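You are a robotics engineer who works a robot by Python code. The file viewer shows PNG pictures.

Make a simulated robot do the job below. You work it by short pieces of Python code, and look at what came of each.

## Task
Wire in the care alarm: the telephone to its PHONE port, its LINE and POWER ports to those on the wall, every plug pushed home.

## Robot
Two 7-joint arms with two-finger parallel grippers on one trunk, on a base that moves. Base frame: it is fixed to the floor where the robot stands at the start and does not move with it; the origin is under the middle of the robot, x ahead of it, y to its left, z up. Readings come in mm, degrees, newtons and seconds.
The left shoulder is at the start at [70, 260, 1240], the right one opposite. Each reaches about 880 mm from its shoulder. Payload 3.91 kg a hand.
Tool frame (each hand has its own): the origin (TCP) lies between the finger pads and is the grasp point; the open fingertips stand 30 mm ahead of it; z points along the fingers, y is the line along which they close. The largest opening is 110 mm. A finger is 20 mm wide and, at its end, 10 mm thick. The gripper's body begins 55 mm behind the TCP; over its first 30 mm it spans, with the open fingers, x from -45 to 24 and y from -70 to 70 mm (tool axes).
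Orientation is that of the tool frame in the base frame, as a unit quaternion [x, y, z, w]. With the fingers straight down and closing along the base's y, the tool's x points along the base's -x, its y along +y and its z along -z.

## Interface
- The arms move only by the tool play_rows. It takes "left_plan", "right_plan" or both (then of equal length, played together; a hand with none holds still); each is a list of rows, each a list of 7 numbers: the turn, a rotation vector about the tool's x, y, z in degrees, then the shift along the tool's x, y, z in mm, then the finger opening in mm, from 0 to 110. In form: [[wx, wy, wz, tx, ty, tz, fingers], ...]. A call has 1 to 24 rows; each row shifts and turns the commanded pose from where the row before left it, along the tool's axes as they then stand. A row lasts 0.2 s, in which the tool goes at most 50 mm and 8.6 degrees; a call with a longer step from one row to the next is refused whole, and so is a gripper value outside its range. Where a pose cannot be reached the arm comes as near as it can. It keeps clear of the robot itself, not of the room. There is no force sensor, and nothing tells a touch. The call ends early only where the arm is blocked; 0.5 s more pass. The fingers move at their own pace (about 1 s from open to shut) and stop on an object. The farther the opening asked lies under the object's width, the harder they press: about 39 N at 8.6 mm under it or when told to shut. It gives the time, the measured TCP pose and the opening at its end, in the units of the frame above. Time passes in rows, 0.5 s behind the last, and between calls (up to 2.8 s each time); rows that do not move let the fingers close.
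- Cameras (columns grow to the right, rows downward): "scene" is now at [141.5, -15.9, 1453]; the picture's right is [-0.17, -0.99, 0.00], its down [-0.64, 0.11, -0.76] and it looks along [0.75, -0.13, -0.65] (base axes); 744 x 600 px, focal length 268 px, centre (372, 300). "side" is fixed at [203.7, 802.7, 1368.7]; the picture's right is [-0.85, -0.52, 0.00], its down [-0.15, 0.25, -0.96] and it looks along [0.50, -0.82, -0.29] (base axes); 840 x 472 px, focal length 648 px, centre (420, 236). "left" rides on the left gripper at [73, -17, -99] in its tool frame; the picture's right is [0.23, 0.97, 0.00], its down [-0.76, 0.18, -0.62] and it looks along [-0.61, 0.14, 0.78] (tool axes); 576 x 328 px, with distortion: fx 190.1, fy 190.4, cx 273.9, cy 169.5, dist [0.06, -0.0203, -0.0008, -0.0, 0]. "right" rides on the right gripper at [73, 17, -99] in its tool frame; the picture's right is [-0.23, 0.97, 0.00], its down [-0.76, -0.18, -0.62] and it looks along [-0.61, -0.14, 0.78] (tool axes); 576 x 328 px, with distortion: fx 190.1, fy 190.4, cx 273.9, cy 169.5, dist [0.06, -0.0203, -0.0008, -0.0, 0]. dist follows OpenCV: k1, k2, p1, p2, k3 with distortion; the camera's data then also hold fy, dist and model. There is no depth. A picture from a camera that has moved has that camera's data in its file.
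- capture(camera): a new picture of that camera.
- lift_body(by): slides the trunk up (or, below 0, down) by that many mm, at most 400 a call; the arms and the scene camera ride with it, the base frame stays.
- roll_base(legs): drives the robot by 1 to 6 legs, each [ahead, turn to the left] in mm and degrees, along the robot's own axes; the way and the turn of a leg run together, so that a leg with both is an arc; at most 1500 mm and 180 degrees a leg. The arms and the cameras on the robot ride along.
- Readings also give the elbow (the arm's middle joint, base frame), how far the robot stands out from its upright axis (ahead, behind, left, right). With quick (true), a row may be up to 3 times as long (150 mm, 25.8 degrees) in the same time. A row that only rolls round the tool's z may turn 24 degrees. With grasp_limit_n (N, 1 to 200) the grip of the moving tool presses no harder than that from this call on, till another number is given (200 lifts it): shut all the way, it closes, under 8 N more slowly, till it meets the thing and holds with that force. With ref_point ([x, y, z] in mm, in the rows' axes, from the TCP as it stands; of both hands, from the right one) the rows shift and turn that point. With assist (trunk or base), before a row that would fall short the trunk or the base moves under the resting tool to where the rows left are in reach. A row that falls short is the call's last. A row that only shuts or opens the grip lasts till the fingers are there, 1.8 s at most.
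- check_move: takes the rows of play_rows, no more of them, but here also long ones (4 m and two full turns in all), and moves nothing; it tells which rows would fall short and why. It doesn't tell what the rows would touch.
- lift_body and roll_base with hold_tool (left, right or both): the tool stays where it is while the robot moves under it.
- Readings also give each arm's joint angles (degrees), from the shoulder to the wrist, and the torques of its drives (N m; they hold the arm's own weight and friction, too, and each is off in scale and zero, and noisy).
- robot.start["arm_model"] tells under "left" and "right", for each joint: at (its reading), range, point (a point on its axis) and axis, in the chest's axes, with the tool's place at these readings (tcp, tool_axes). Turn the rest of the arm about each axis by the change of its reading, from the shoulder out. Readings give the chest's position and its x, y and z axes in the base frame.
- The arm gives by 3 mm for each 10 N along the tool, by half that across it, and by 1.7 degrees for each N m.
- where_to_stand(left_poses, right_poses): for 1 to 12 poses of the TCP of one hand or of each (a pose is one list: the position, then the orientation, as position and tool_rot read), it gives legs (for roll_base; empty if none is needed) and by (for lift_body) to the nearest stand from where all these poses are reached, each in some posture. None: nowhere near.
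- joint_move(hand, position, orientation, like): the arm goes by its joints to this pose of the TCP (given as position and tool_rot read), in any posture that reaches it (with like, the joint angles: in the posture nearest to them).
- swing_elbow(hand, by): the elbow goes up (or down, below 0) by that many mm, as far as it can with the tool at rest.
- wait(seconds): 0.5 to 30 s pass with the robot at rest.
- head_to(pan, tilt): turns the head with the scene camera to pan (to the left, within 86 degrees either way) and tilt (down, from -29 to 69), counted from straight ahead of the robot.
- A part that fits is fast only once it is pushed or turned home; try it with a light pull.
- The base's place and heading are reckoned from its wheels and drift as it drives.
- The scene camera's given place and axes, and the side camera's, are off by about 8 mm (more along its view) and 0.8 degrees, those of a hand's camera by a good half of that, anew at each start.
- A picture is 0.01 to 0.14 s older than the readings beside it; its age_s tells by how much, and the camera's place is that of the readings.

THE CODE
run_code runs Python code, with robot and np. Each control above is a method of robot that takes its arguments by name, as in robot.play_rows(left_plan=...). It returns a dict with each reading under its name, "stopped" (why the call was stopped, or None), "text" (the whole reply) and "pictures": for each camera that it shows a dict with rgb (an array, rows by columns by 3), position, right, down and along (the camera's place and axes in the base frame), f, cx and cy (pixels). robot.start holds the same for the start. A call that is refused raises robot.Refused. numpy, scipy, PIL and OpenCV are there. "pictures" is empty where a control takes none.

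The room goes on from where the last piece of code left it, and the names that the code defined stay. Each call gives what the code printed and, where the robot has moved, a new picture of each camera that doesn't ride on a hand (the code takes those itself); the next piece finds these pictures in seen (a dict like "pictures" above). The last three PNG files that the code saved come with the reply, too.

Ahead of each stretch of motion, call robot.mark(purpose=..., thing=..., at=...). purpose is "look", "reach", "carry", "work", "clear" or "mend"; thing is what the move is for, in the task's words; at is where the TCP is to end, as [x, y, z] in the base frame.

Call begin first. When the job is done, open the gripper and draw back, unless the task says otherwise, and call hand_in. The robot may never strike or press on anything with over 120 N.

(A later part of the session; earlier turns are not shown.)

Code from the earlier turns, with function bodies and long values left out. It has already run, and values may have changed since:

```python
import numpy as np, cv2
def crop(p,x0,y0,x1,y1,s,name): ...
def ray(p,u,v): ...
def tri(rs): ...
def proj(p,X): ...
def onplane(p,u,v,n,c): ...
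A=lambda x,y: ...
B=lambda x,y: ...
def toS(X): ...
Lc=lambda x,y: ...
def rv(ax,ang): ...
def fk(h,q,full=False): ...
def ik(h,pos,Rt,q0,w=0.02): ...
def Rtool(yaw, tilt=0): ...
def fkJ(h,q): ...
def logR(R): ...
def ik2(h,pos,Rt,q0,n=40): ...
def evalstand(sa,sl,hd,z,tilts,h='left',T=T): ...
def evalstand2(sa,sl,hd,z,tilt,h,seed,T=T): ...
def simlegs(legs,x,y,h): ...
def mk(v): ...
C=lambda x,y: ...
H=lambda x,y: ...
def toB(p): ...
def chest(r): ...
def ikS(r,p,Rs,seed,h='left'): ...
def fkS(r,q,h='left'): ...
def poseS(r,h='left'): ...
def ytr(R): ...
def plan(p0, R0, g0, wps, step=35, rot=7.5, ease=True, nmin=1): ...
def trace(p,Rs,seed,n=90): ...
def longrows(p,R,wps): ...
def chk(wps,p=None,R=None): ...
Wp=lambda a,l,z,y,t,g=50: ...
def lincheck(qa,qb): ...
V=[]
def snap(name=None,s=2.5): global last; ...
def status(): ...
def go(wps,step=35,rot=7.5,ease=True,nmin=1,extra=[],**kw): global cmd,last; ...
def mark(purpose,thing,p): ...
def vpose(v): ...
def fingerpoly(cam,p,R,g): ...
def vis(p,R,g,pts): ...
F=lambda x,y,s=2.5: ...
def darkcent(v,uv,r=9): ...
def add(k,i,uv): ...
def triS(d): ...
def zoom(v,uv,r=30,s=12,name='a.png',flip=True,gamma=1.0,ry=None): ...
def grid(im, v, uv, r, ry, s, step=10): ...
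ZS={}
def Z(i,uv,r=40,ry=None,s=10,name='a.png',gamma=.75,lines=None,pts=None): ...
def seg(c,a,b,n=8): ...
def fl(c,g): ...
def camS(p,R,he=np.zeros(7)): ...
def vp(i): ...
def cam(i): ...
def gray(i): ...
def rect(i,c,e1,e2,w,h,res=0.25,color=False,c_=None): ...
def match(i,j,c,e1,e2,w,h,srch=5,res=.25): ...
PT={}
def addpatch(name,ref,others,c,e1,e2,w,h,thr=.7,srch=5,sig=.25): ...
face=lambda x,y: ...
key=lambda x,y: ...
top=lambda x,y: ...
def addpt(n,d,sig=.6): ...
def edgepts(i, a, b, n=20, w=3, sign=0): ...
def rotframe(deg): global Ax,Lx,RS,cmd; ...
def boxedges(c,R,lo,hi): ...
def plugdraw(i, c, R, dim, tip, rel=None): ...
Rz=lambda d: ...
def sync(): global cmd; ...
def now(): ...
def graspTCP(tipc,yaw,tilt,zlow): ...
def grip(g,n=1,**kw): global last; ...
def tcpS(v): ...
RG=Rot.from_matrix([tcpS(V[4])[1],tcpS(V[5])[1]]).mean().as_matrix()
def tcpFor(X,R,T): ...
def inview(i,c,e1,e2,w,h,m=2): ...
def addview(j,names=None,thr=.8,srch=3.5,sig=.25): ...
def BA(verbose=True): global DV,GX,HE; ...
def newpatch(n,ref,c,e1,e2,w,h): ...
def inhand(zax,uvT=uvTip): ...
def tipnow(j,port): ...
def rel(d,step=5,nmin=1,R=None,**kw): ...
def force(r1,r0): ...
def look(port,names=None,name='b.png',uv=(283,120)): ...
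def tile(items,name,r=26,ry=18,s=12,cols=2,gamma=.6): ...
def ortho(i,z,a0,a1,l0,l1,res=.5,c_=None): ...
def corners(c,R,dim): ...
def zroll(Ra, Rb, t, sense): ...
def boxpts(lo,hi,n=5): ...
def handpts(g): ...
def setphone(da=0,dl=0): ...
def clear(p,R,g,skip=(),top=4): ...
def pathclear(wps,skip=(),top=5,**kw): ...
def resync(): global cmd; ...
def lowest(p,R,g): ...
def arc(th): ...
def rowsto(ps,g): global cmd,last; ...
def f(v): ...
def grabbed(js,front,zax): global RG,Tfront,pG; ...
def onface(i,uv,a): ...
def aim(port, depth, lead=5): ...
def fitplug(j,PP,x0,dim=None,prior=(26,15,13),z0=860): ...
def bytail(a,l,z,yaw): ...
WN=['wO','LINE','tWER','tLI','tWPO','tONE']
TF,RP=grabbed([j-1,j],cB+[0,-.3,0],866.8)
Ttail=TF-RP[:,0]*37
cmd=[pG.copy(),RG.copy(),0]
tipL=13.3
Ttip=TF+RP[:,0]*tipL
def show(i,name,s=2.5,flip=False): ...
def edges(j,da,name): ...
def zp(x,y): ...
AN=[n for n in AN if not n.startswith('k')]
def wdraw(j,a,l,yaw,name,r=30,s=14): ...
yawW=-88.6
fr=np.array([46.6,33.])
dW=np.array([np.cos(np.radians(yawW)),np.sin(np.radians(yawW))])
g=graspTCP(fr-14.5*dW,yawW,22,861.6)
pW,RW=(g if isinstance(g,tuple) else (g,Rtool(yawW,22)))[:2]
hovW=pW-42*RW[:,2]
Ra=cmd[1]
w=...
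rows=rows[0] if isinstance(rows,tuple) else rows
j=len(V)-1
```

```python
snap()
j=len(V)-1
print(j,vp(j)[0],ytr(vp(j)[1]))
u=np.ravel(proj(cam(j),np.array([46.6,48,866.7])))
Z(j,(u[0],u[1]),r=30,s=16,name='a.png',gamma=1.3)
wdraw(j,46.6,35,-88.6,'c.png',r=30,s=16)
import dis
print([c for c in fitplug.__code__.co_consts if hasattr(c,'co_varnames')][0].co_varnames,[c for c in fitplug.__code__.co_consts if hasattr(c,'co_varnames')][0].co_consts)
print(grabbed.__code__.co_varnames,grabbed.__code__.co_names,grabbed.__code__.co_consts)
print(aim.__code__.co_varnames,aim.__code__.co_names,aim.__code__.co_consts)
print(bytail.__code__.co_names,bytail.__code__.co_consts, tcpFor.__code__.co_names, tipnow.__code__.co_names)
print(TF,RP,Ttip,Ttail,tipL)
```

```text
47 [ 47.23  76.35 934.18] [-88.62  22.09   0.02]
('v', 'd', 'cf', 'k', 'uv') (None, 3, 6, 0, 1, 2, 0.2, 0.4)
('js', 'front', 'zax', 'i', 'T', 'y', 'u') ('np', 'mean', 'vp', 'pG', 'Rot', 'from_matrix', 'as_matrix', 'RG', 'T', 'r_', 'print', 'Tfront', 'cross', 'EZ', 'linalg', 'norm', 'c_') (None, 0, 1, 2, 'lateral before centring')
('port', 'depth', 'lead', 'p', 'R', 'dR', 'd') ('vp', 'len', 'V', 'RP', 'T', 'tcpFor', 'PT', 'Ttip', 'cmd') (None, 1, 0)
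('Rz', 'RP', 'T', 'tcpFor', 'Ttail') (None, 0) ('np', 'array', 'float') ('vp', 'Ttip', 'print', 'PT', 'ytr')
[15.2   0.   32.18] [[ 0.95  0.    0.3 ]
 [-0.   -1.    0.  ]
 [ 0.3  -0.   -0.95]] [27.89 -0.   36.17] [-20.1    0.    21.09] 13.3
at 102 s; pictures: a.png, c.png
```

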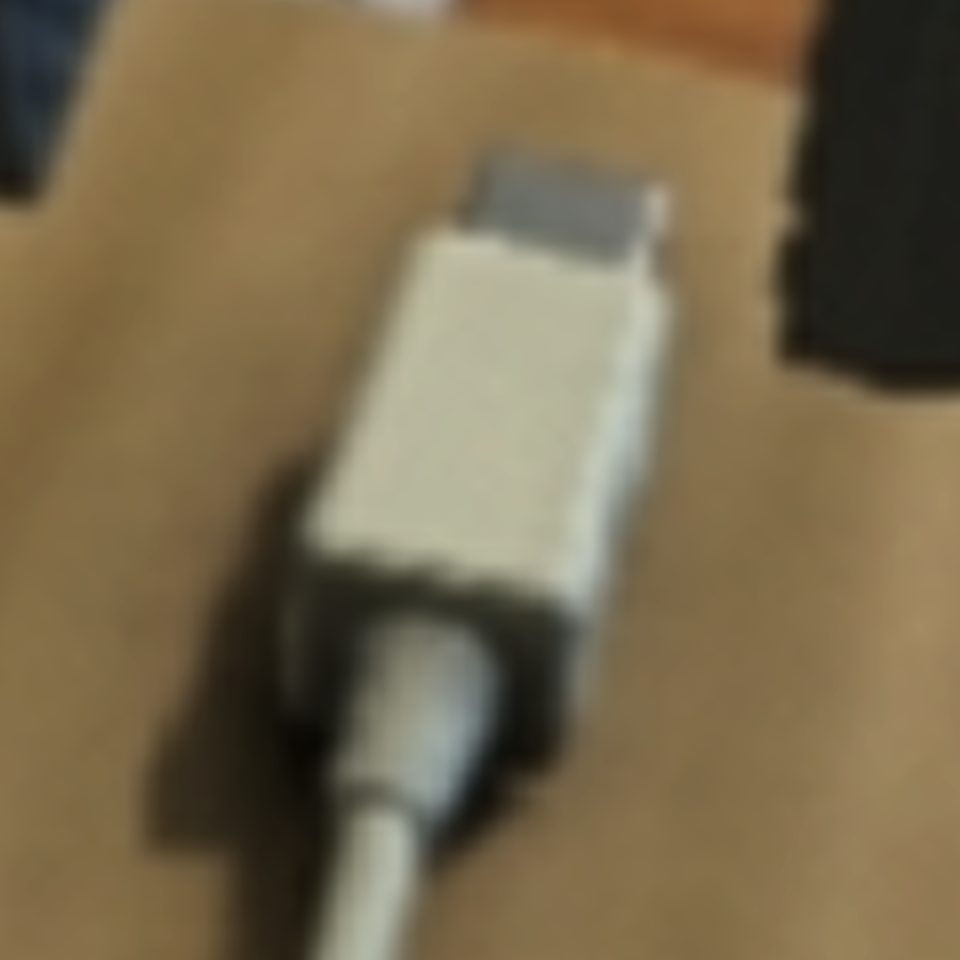

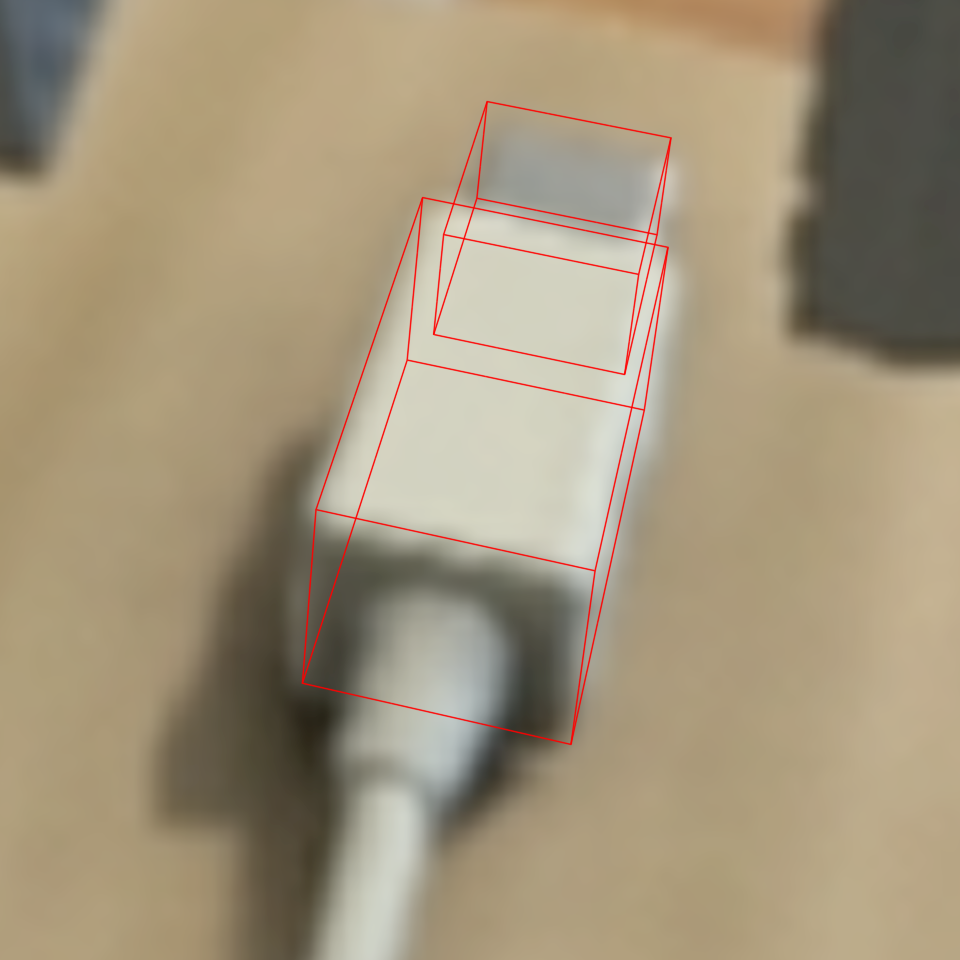

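```python
print(WN)
X=look('WPOWER',[n for n in WN if not n.startswith('k')],name='c.png',uv=(283,160))
j=len(V)-1
print(j,vp(j)[0],ytr(vp(j)[1]))
from scipy.optimize import least_squares
def fitW(j,PP,x0):
    def f(v):
        R=Rz(v[2]); out=[]
        for k,uv in PP:
            X=np.array([v[0],v[1],860.0])+R@np.array([-26*k[0],7.5*k[1],13.2*k[2]])
            out+=list(np.ravel(proj(cam(j),X))-np.array(uv))
        return out
    s=least_squares(f,x0); return s.x,np.round(s.fun,2)
zs=ZS['a']
PPw=[((0,1,1),zs(413,226)),((0,-1,1),zs(662,276)),((1,1,1),zs(302,540)),((1,-1,1),zs(586,604)),((1,1,0),zs(288,715)),((1,-1,0),zs(560,775))]
for jj in (47,j): print(fitW(jj,PPw,[46,35,-88]))
```

```text
['wO', 'LINE', 'tWER', 'tLI', 'tWPO', 'tONE', 'wI']
48 wO:0.97[-0.7, -0.1] tWPO:0.85[-0.5, -0.1]
48 wO:0.98[-0.1, -0.0] tWPO:0.85[0.1, -0.0]
tip [ 46.82  88.33 890.15] tip-port [-186.76   25.38  -11.42] ytr [-88.65  22.09   0.01]
48 [ 47.1   76.09 934.15] [-88.65  22.09   0.01]
(array([ 46.52,  35.48, -88.93]), array([-0.05,  0.02,  0.14, -0.04, -0.12,  0.07,  0.15,  0.15, -0.15, -0.03,  0.05, -0.2 ]))
(array([ 46.36,  35.24, -88.96]), array([-0.05,  0.02,  0.13, -0.04, -0.12,  0.07,  0.14,  0.15, -0.14, -0.03,  0.05, -0.2 ]))
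at 102 s; pictures: c.png
```

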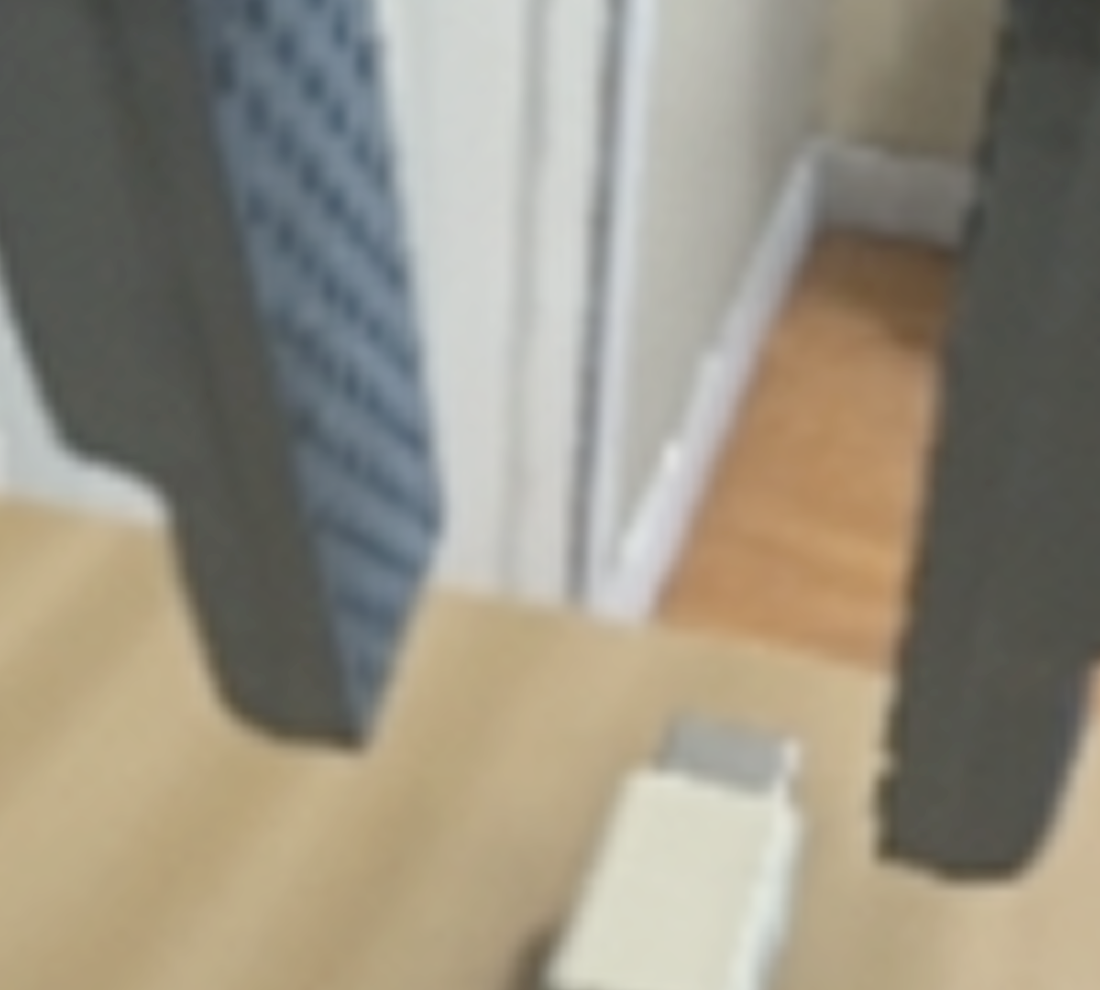

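```python
yawW=-88.95; fr=np.array([46.4,35.25]); dW=np.array([np.cos(np.radians(yawW)),np.sin(np.radians(yawW))])
resync(); print(cmd)
pW,RW=graspTCP(fr-14.5*dW,yawW,22,861.6)
mark('reach',"telephone's white plug",pW)
go([(pW,RW,27)],step=14)
snap(); j=len(V)-1
wdraw(j,fr[0],fr[1],yawW,'a.png',r=45,s=11)
print(vp(j)[0],pW)
```

```text
[array([ 47.1 ,  76.09, 934.15]), array([[-0.02,  1.  ,  0.01],
       [ 0.93,  0.02, -0.38],
       [-0.38,  0.  , -0.93]]), 32.0]
5 rows
meas [44.13, 61.15, 892.3] [-88.79, 22.18, -0.01] cmd [45.93, 60.98, 893.16] [-88.95, 22.0, 0.0] grip 26.9 stopped None 
 q [60.6, 36.5, -101.7, 98.3, -40.1, -20.7, 68.4] tau [16.15, 4.54, 5.48, 3.86, 1.02, 0.11, 0.09] chest z 1402.7 t 104.2
[ 44.03  61.44 892.67] [ 45.93  60.98 893.16]
at 104 s; pictures: scene, side, a.png
```

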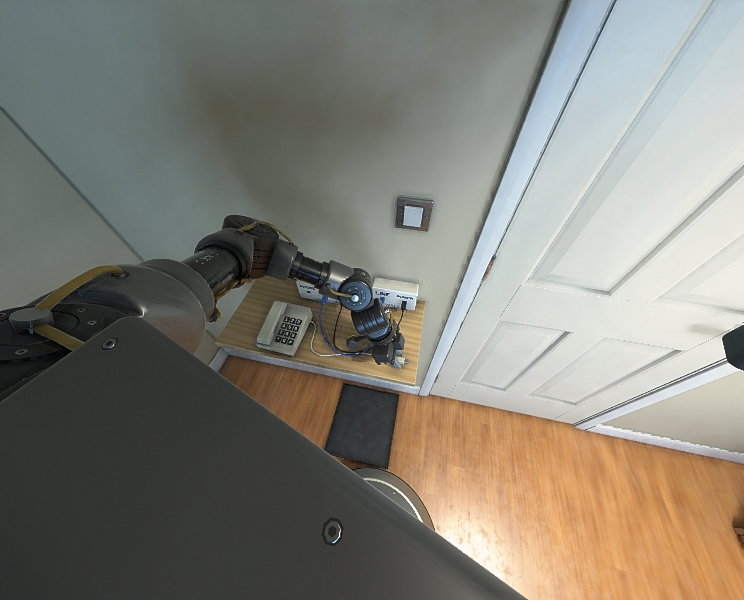

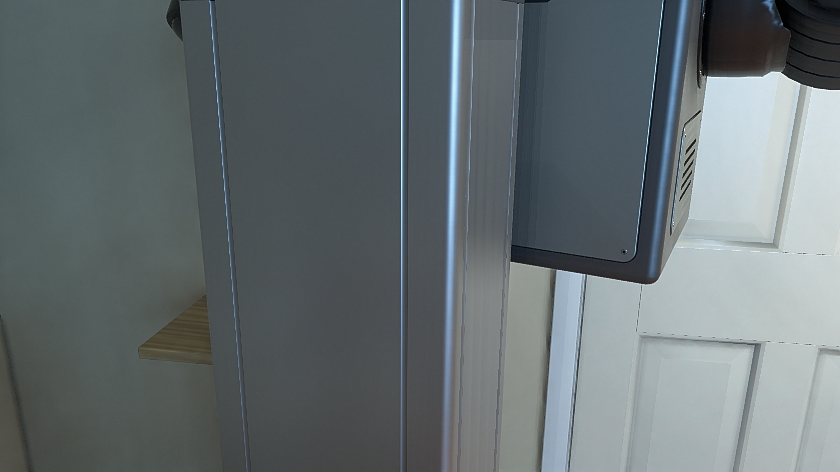

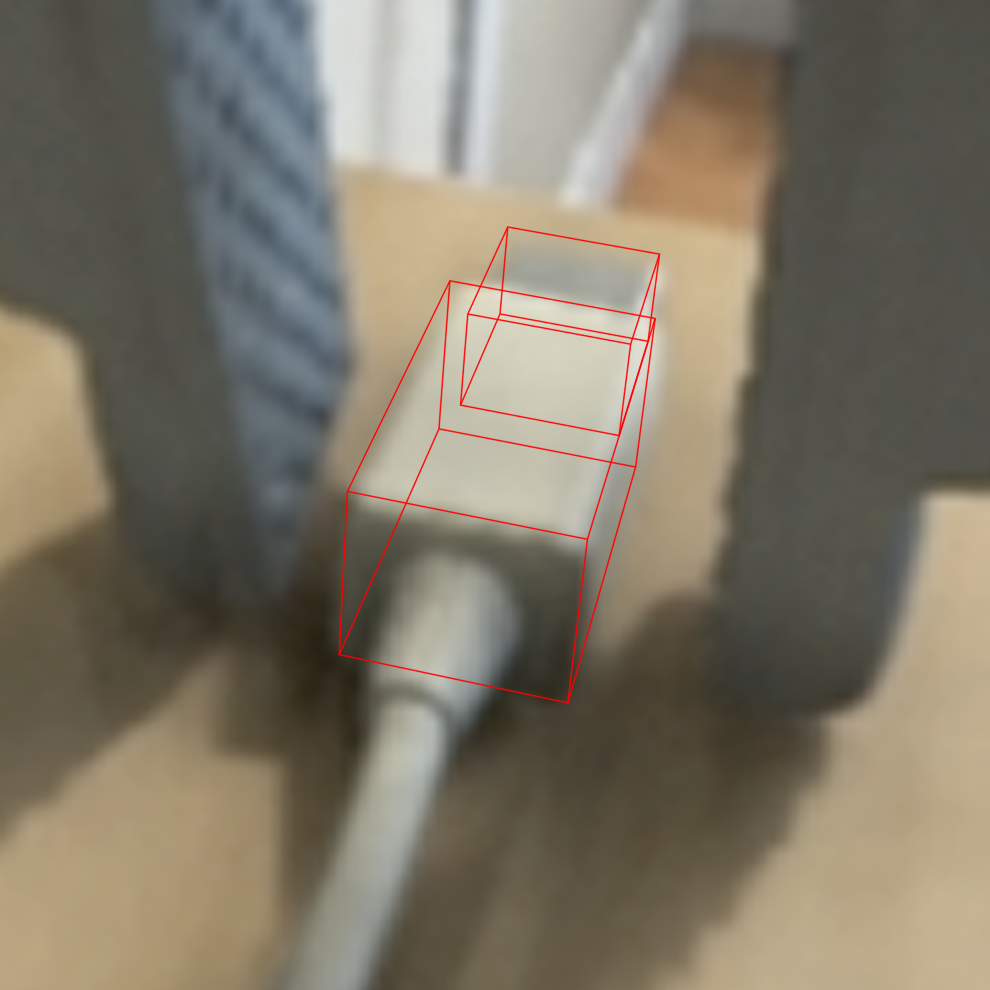

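```python
resync()
go([(cmd[0]+[1.7,0,0.2],cmd[1],22)],step=4,extra=[[0,0,0,0,0,0,0]])
cmd[2]=0
snap(); j=len(V)-1
wdraw(j,fr[0],fr[1],yawW,'a.png',r=45,s=11)
Z(j,(283,150),r=32,s=16,name='b.png',gamma=1.0)
print(vp(j)[0],ytr(vp(j)[1]),pW)
```

```text
2 rows
meas [44.83, 61.31, 892.8] [-88.79, 22.18, -0.01] cmd [45.73, 61.44, 892.87] [-88.71, 22.18, -0.05] grip 14.8 stopped None 
 q [60.7, 36.6, -101.7, 98.3, -40.2, -20.6, 68.4] tau [16.53, 4.98, 5.73, 4.69, 1.08, 0.16, 0.04] chest z 1402.7 t 104.9
[ 44.98  61.56 892.87] [-88.7   22.15  -0.05] [ 45.93  60.98 893.16]
at 105 s; pictures: scene, side, a.png, b.png
```

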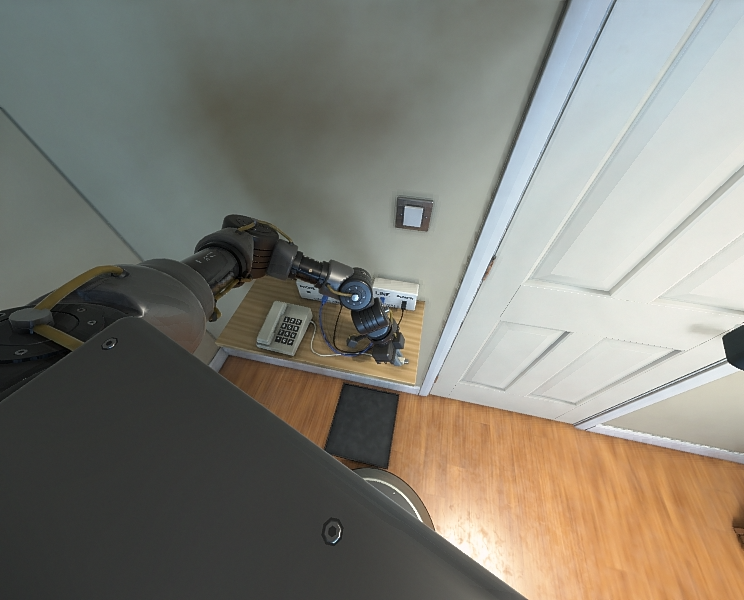

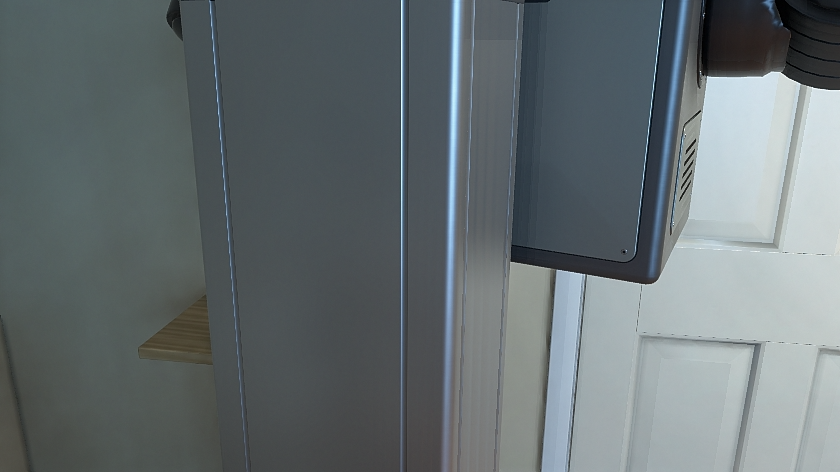

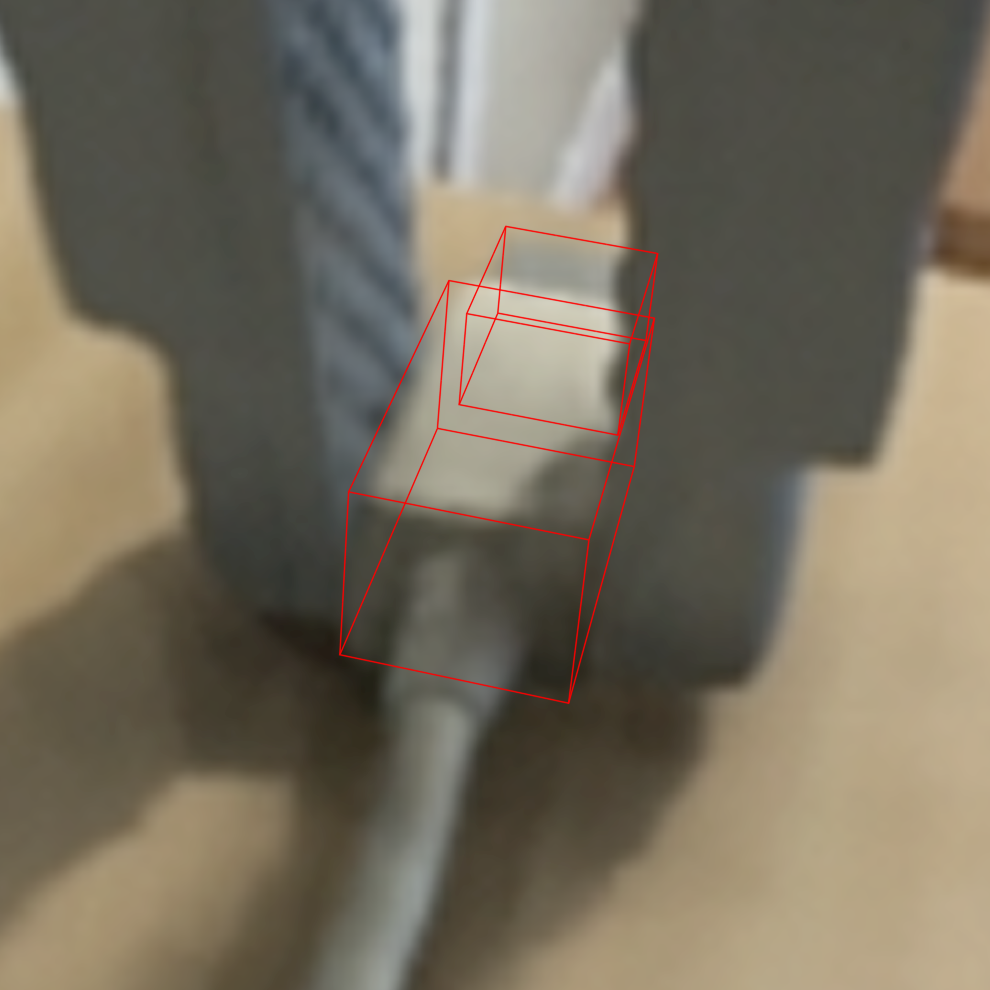

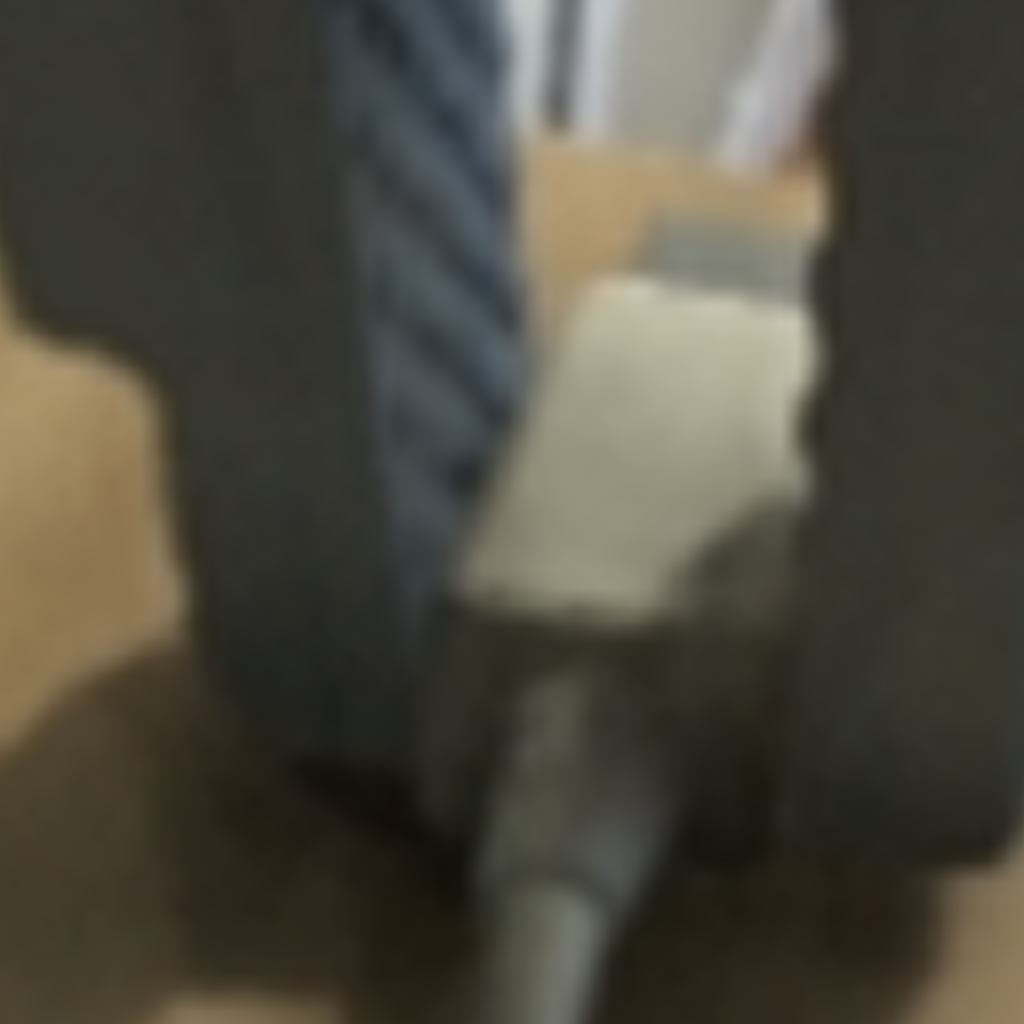

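```python
j=len(V)-1
TF,RP=grabbed([j-1,j],np.array([46.4,35.6]),866.7)
tipL=13.3
Ttip=TF+RP[:,0]*tipL; Ttail=TF-RP[:,0]*37; Ri=RP.T
print(TF,RP,Ttip,Ttail,cmd)
cmd=[np.array([45.4,61.5,892.87]),RG.copy(),0]
print('tail now',cmd[0]+cmd[1]@Ttail)
pre=PT['PHONE']+[-9-50.3,0,11.5]
w=[bytail(34,75,875,-85),bytail(6,92,882,-72),bytail(-10,135,895,-55),bytail(-3,200,915,-36),bytail(30,275,936,-18),bytail(85,345,944,-6),bytail(130,376,930,0),bytail(pre[0],pre[1],pre[2],0)]
for x in w: print(np.round(x[0],1),ytr(x[1]),x[2])
print(pathclear(w,top=8,gmin=15))
rows=plan(*cmd,w,step=26)
rows=rows[0] if isinstance(rows,tuple) else rows
print(len(rows)); print(robot.check_move(left_plan=[list(map(float,r)) for r in rows])['text'][:400])
Z(31,(283,150),r=32,s=16,name='a.png',gamma=1.0)
```

```text
lateral before centring 1.329626063957007
[-14.18   0.    33.93] [[-0.93 -0.   -0.38]
 [-0.    1.   -0.  ]
 [ 0.38 -0.   -0.93]] [-26.5   -0.    38.95] [20.08  0.   19.97] [array([ 45.73,  61.44, 892.87]), array([[-0.02,  1.  ,  0.01],
       [ 0.93,  0.02, -0.38],
       [-0.38, -0.  , -0.93]]), 0]
tail now [ 45.13  72.56 866.8 ]
[ 35.   64.  901.1] [-85.    22.16  -0.05] 0
[  9.4  81.5 908.1] [-72.    22.16  -0.05] 0
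[ -3.6 125.9 921.1] [-55.    22.16  -0.05] 0
[  6.  193.5 941.1] [-36.    22.16  -0.05] 0
[ 40.5 271.6 962.1] [-18.    22.16  -0.05] 0
[ 96.  343.9 970.1] [-6.   22.16 -0.05] 0
[141.1 376.  956.1] [ 0.   22.16 -0.05] 0
[161.  380.7 939.2] [ 0.   22.16 -0.05] 0
[(7.9, ('f+1', 'shelf')), (8.0, ('f-1', 'shelf')), (10.6, ('f+1', 'ph6')), (10.7, ('f-1', 'ph6')), (18.0, ('f+1', 'hs6')), (25.2, ('f-1', 'ph5')), (25.4, ('f+1', 'ph5')), (27.4, ('f+1', 'alarm'))]
19
every row is in reach
at 105 s; pictures: scene, side, a.png
```

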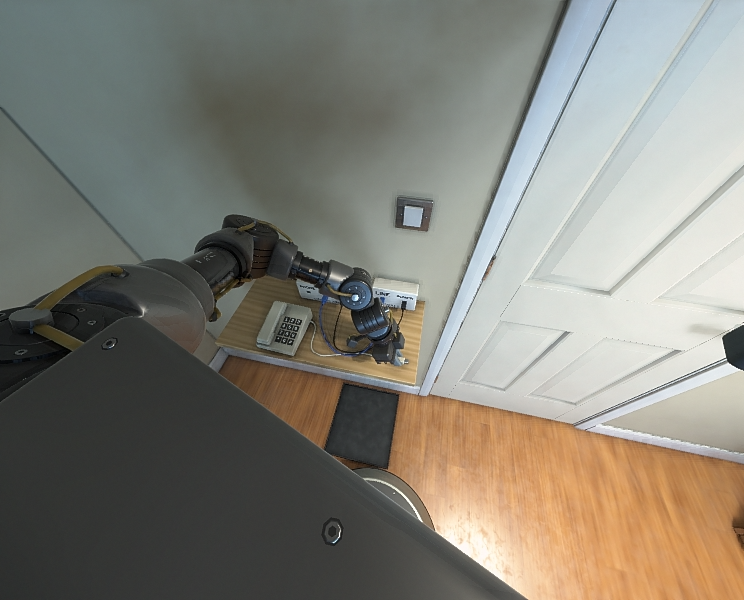

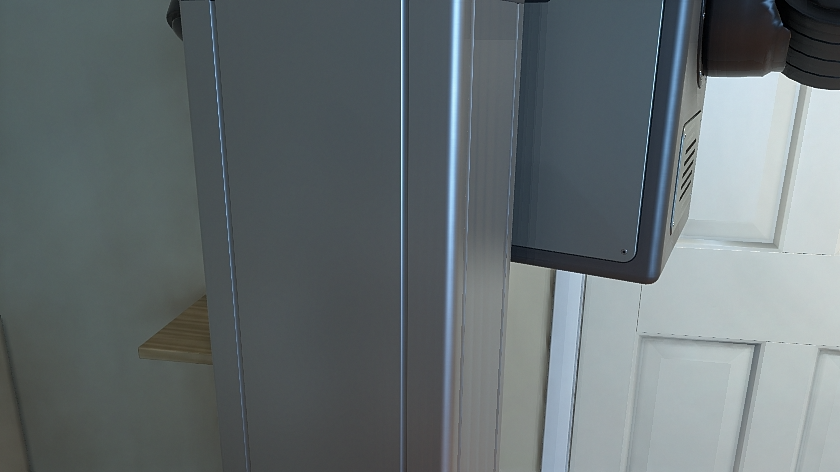

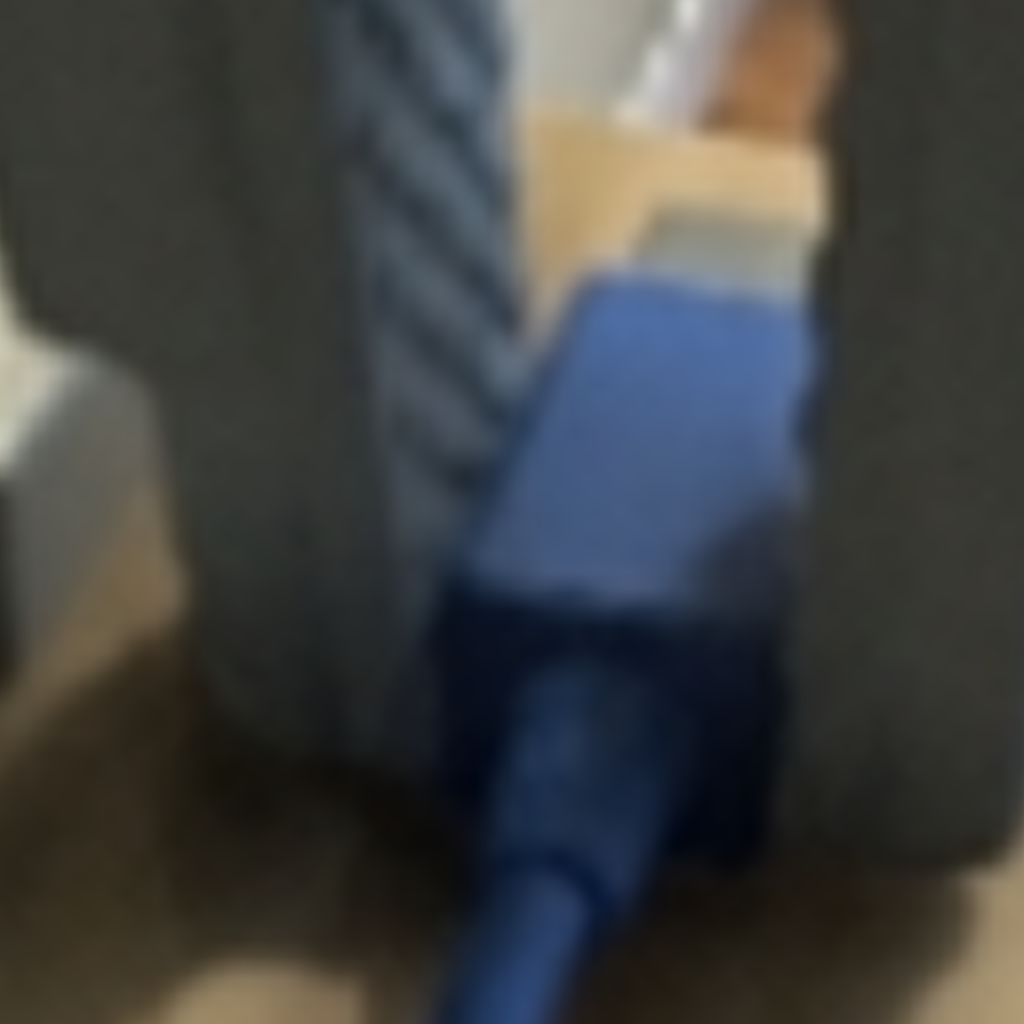

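```python
mark('carry',"telephone's white plug to the alarm PHONE port",w[-1][0])
go(w[:4],step=24)
snap('b.png')
crop(robot.capture(camera='scene')['pictures']['scene'],205,255,435,415,6,'a.png')
```

```text
9 rows
meas [6.47, 191.12, 941.1] [-35.94, 22.25, -0.26] cmd [5.96, 193.51, 941.07] [-36.0, 22.16, -0.05] grip 14.8 stopped None 
 q [54.4, 55.1, -98.8, 125.1, -42.7, -51.7, 118.7] tau [11.65, 7.15, 5.15, 5.31, 0.87, -0.21, 0.13] chest z 1402.9 t 107.2
at 107 s; pictures: scene, side, b.png, a.png
```

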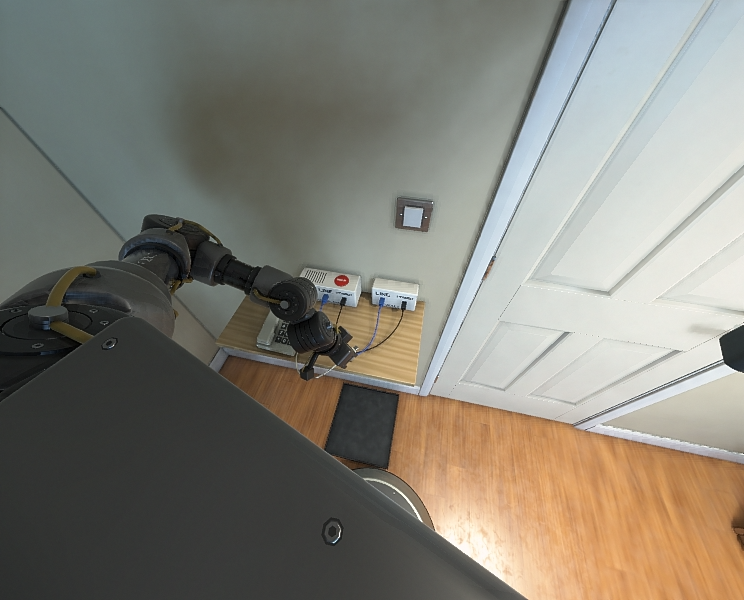

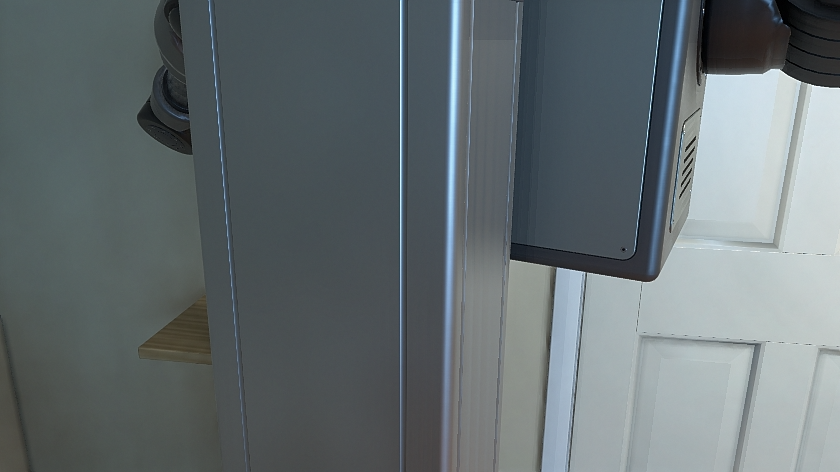

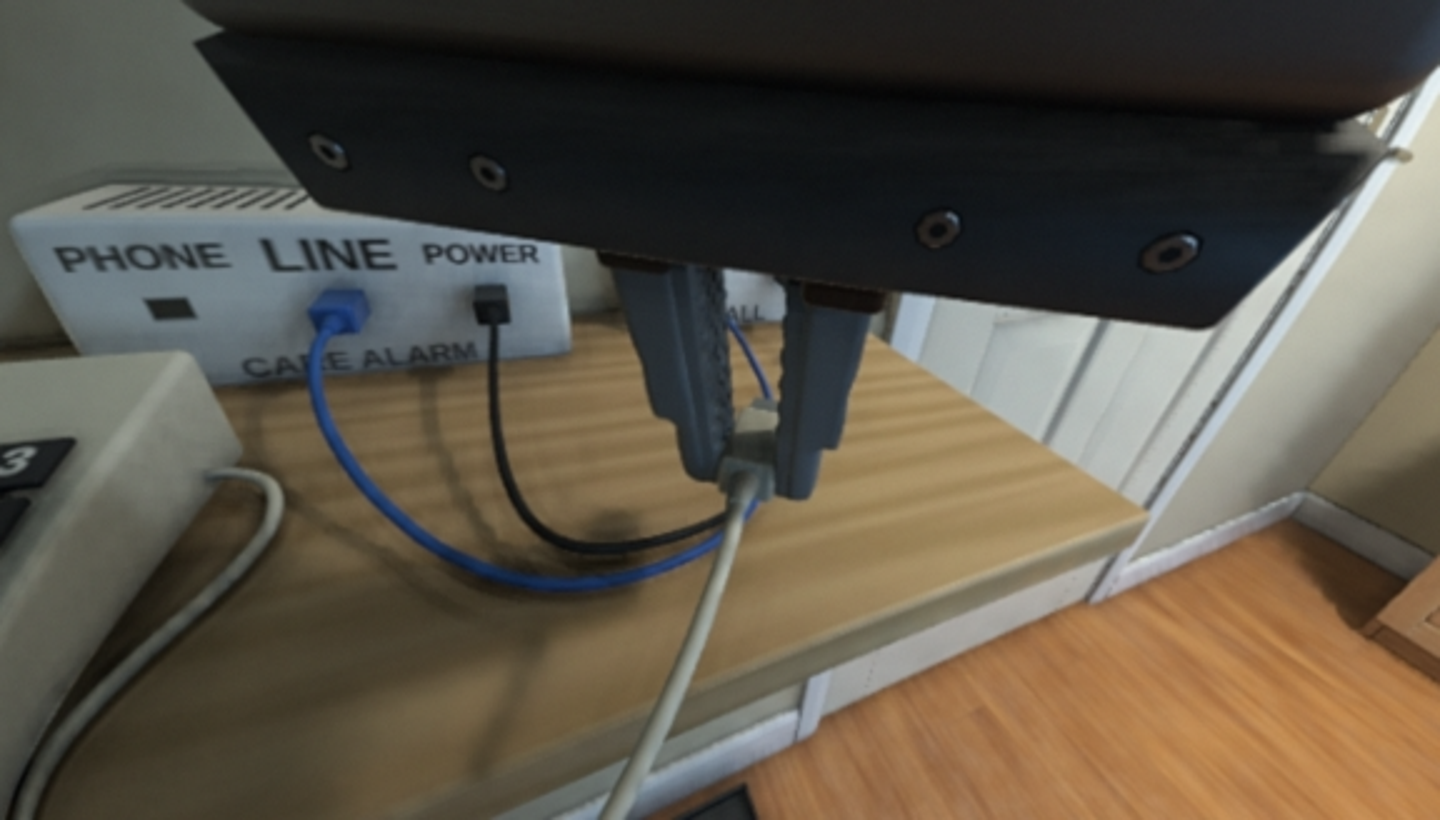

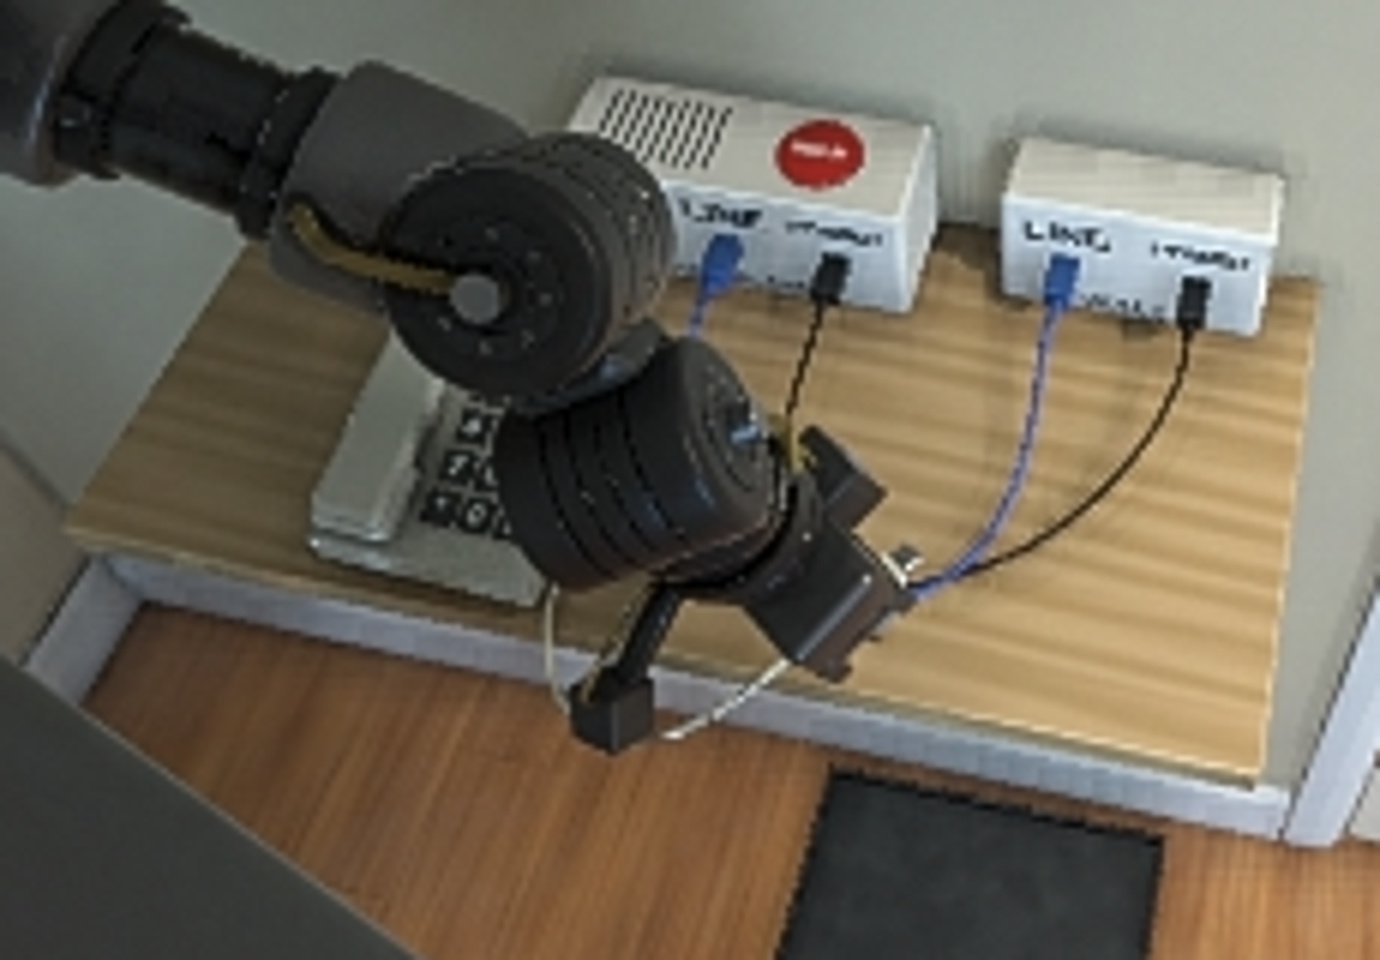

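```python
rows=plan(*cmd,w[4:],step=26)
rows=rows[0] if isinstance(rows,tuple) else rows
ck=robot.check_move(left_plan=[list(map(float,r)) for r in rows])['text']; print(ck[:300])
assert 'every row' in ck
go(w[4:],step=26)
PN=['PHONE','tONE','tLI','tWER','grF','grFR','grFL']
X=look('PHONE',PN,name='c.png',uv=(283,150))
show(len(V)-1,'b.png',flip=True)
crop(robot.capture(camera='scene')['pictures']['scene'],205,255,435,415,6,'a.png')
```

```text
every row is in reach
12 rows
meas [160.86, 378.78, 936.5] [-0.05, 22.14, -0.33] cmd [161.0, 380.7, 939.19] [0.0, 22.16, -0.05] grip 14.8 stopped None 
 q [58.0, 68.7, -94.8, 99.1, -38.5, -30.7, 127.5] tau [11.02, 10.94, 5.73, 3.65, 0.73, -0.1, 0.06] chest z 1403.2 t 110.0
52 tLI:0.97[-0.5, 0.5] tWER:0.94[-0.5, 0.6] grFR:0.98[-0.8, 1.6]
52 tLI:0.97[-0.0, 0.1] tWER:0.94[0.0, 0.2] grFR:0.98[-0.2, 0.4]
tip [200.4  379.27 911.37] tip-port [-8.83 -1.47  9.79] ytr [-0.01 22.2  -0.32]
at 110 s; pictures: scene, side, c.png, b.png, a.png
```

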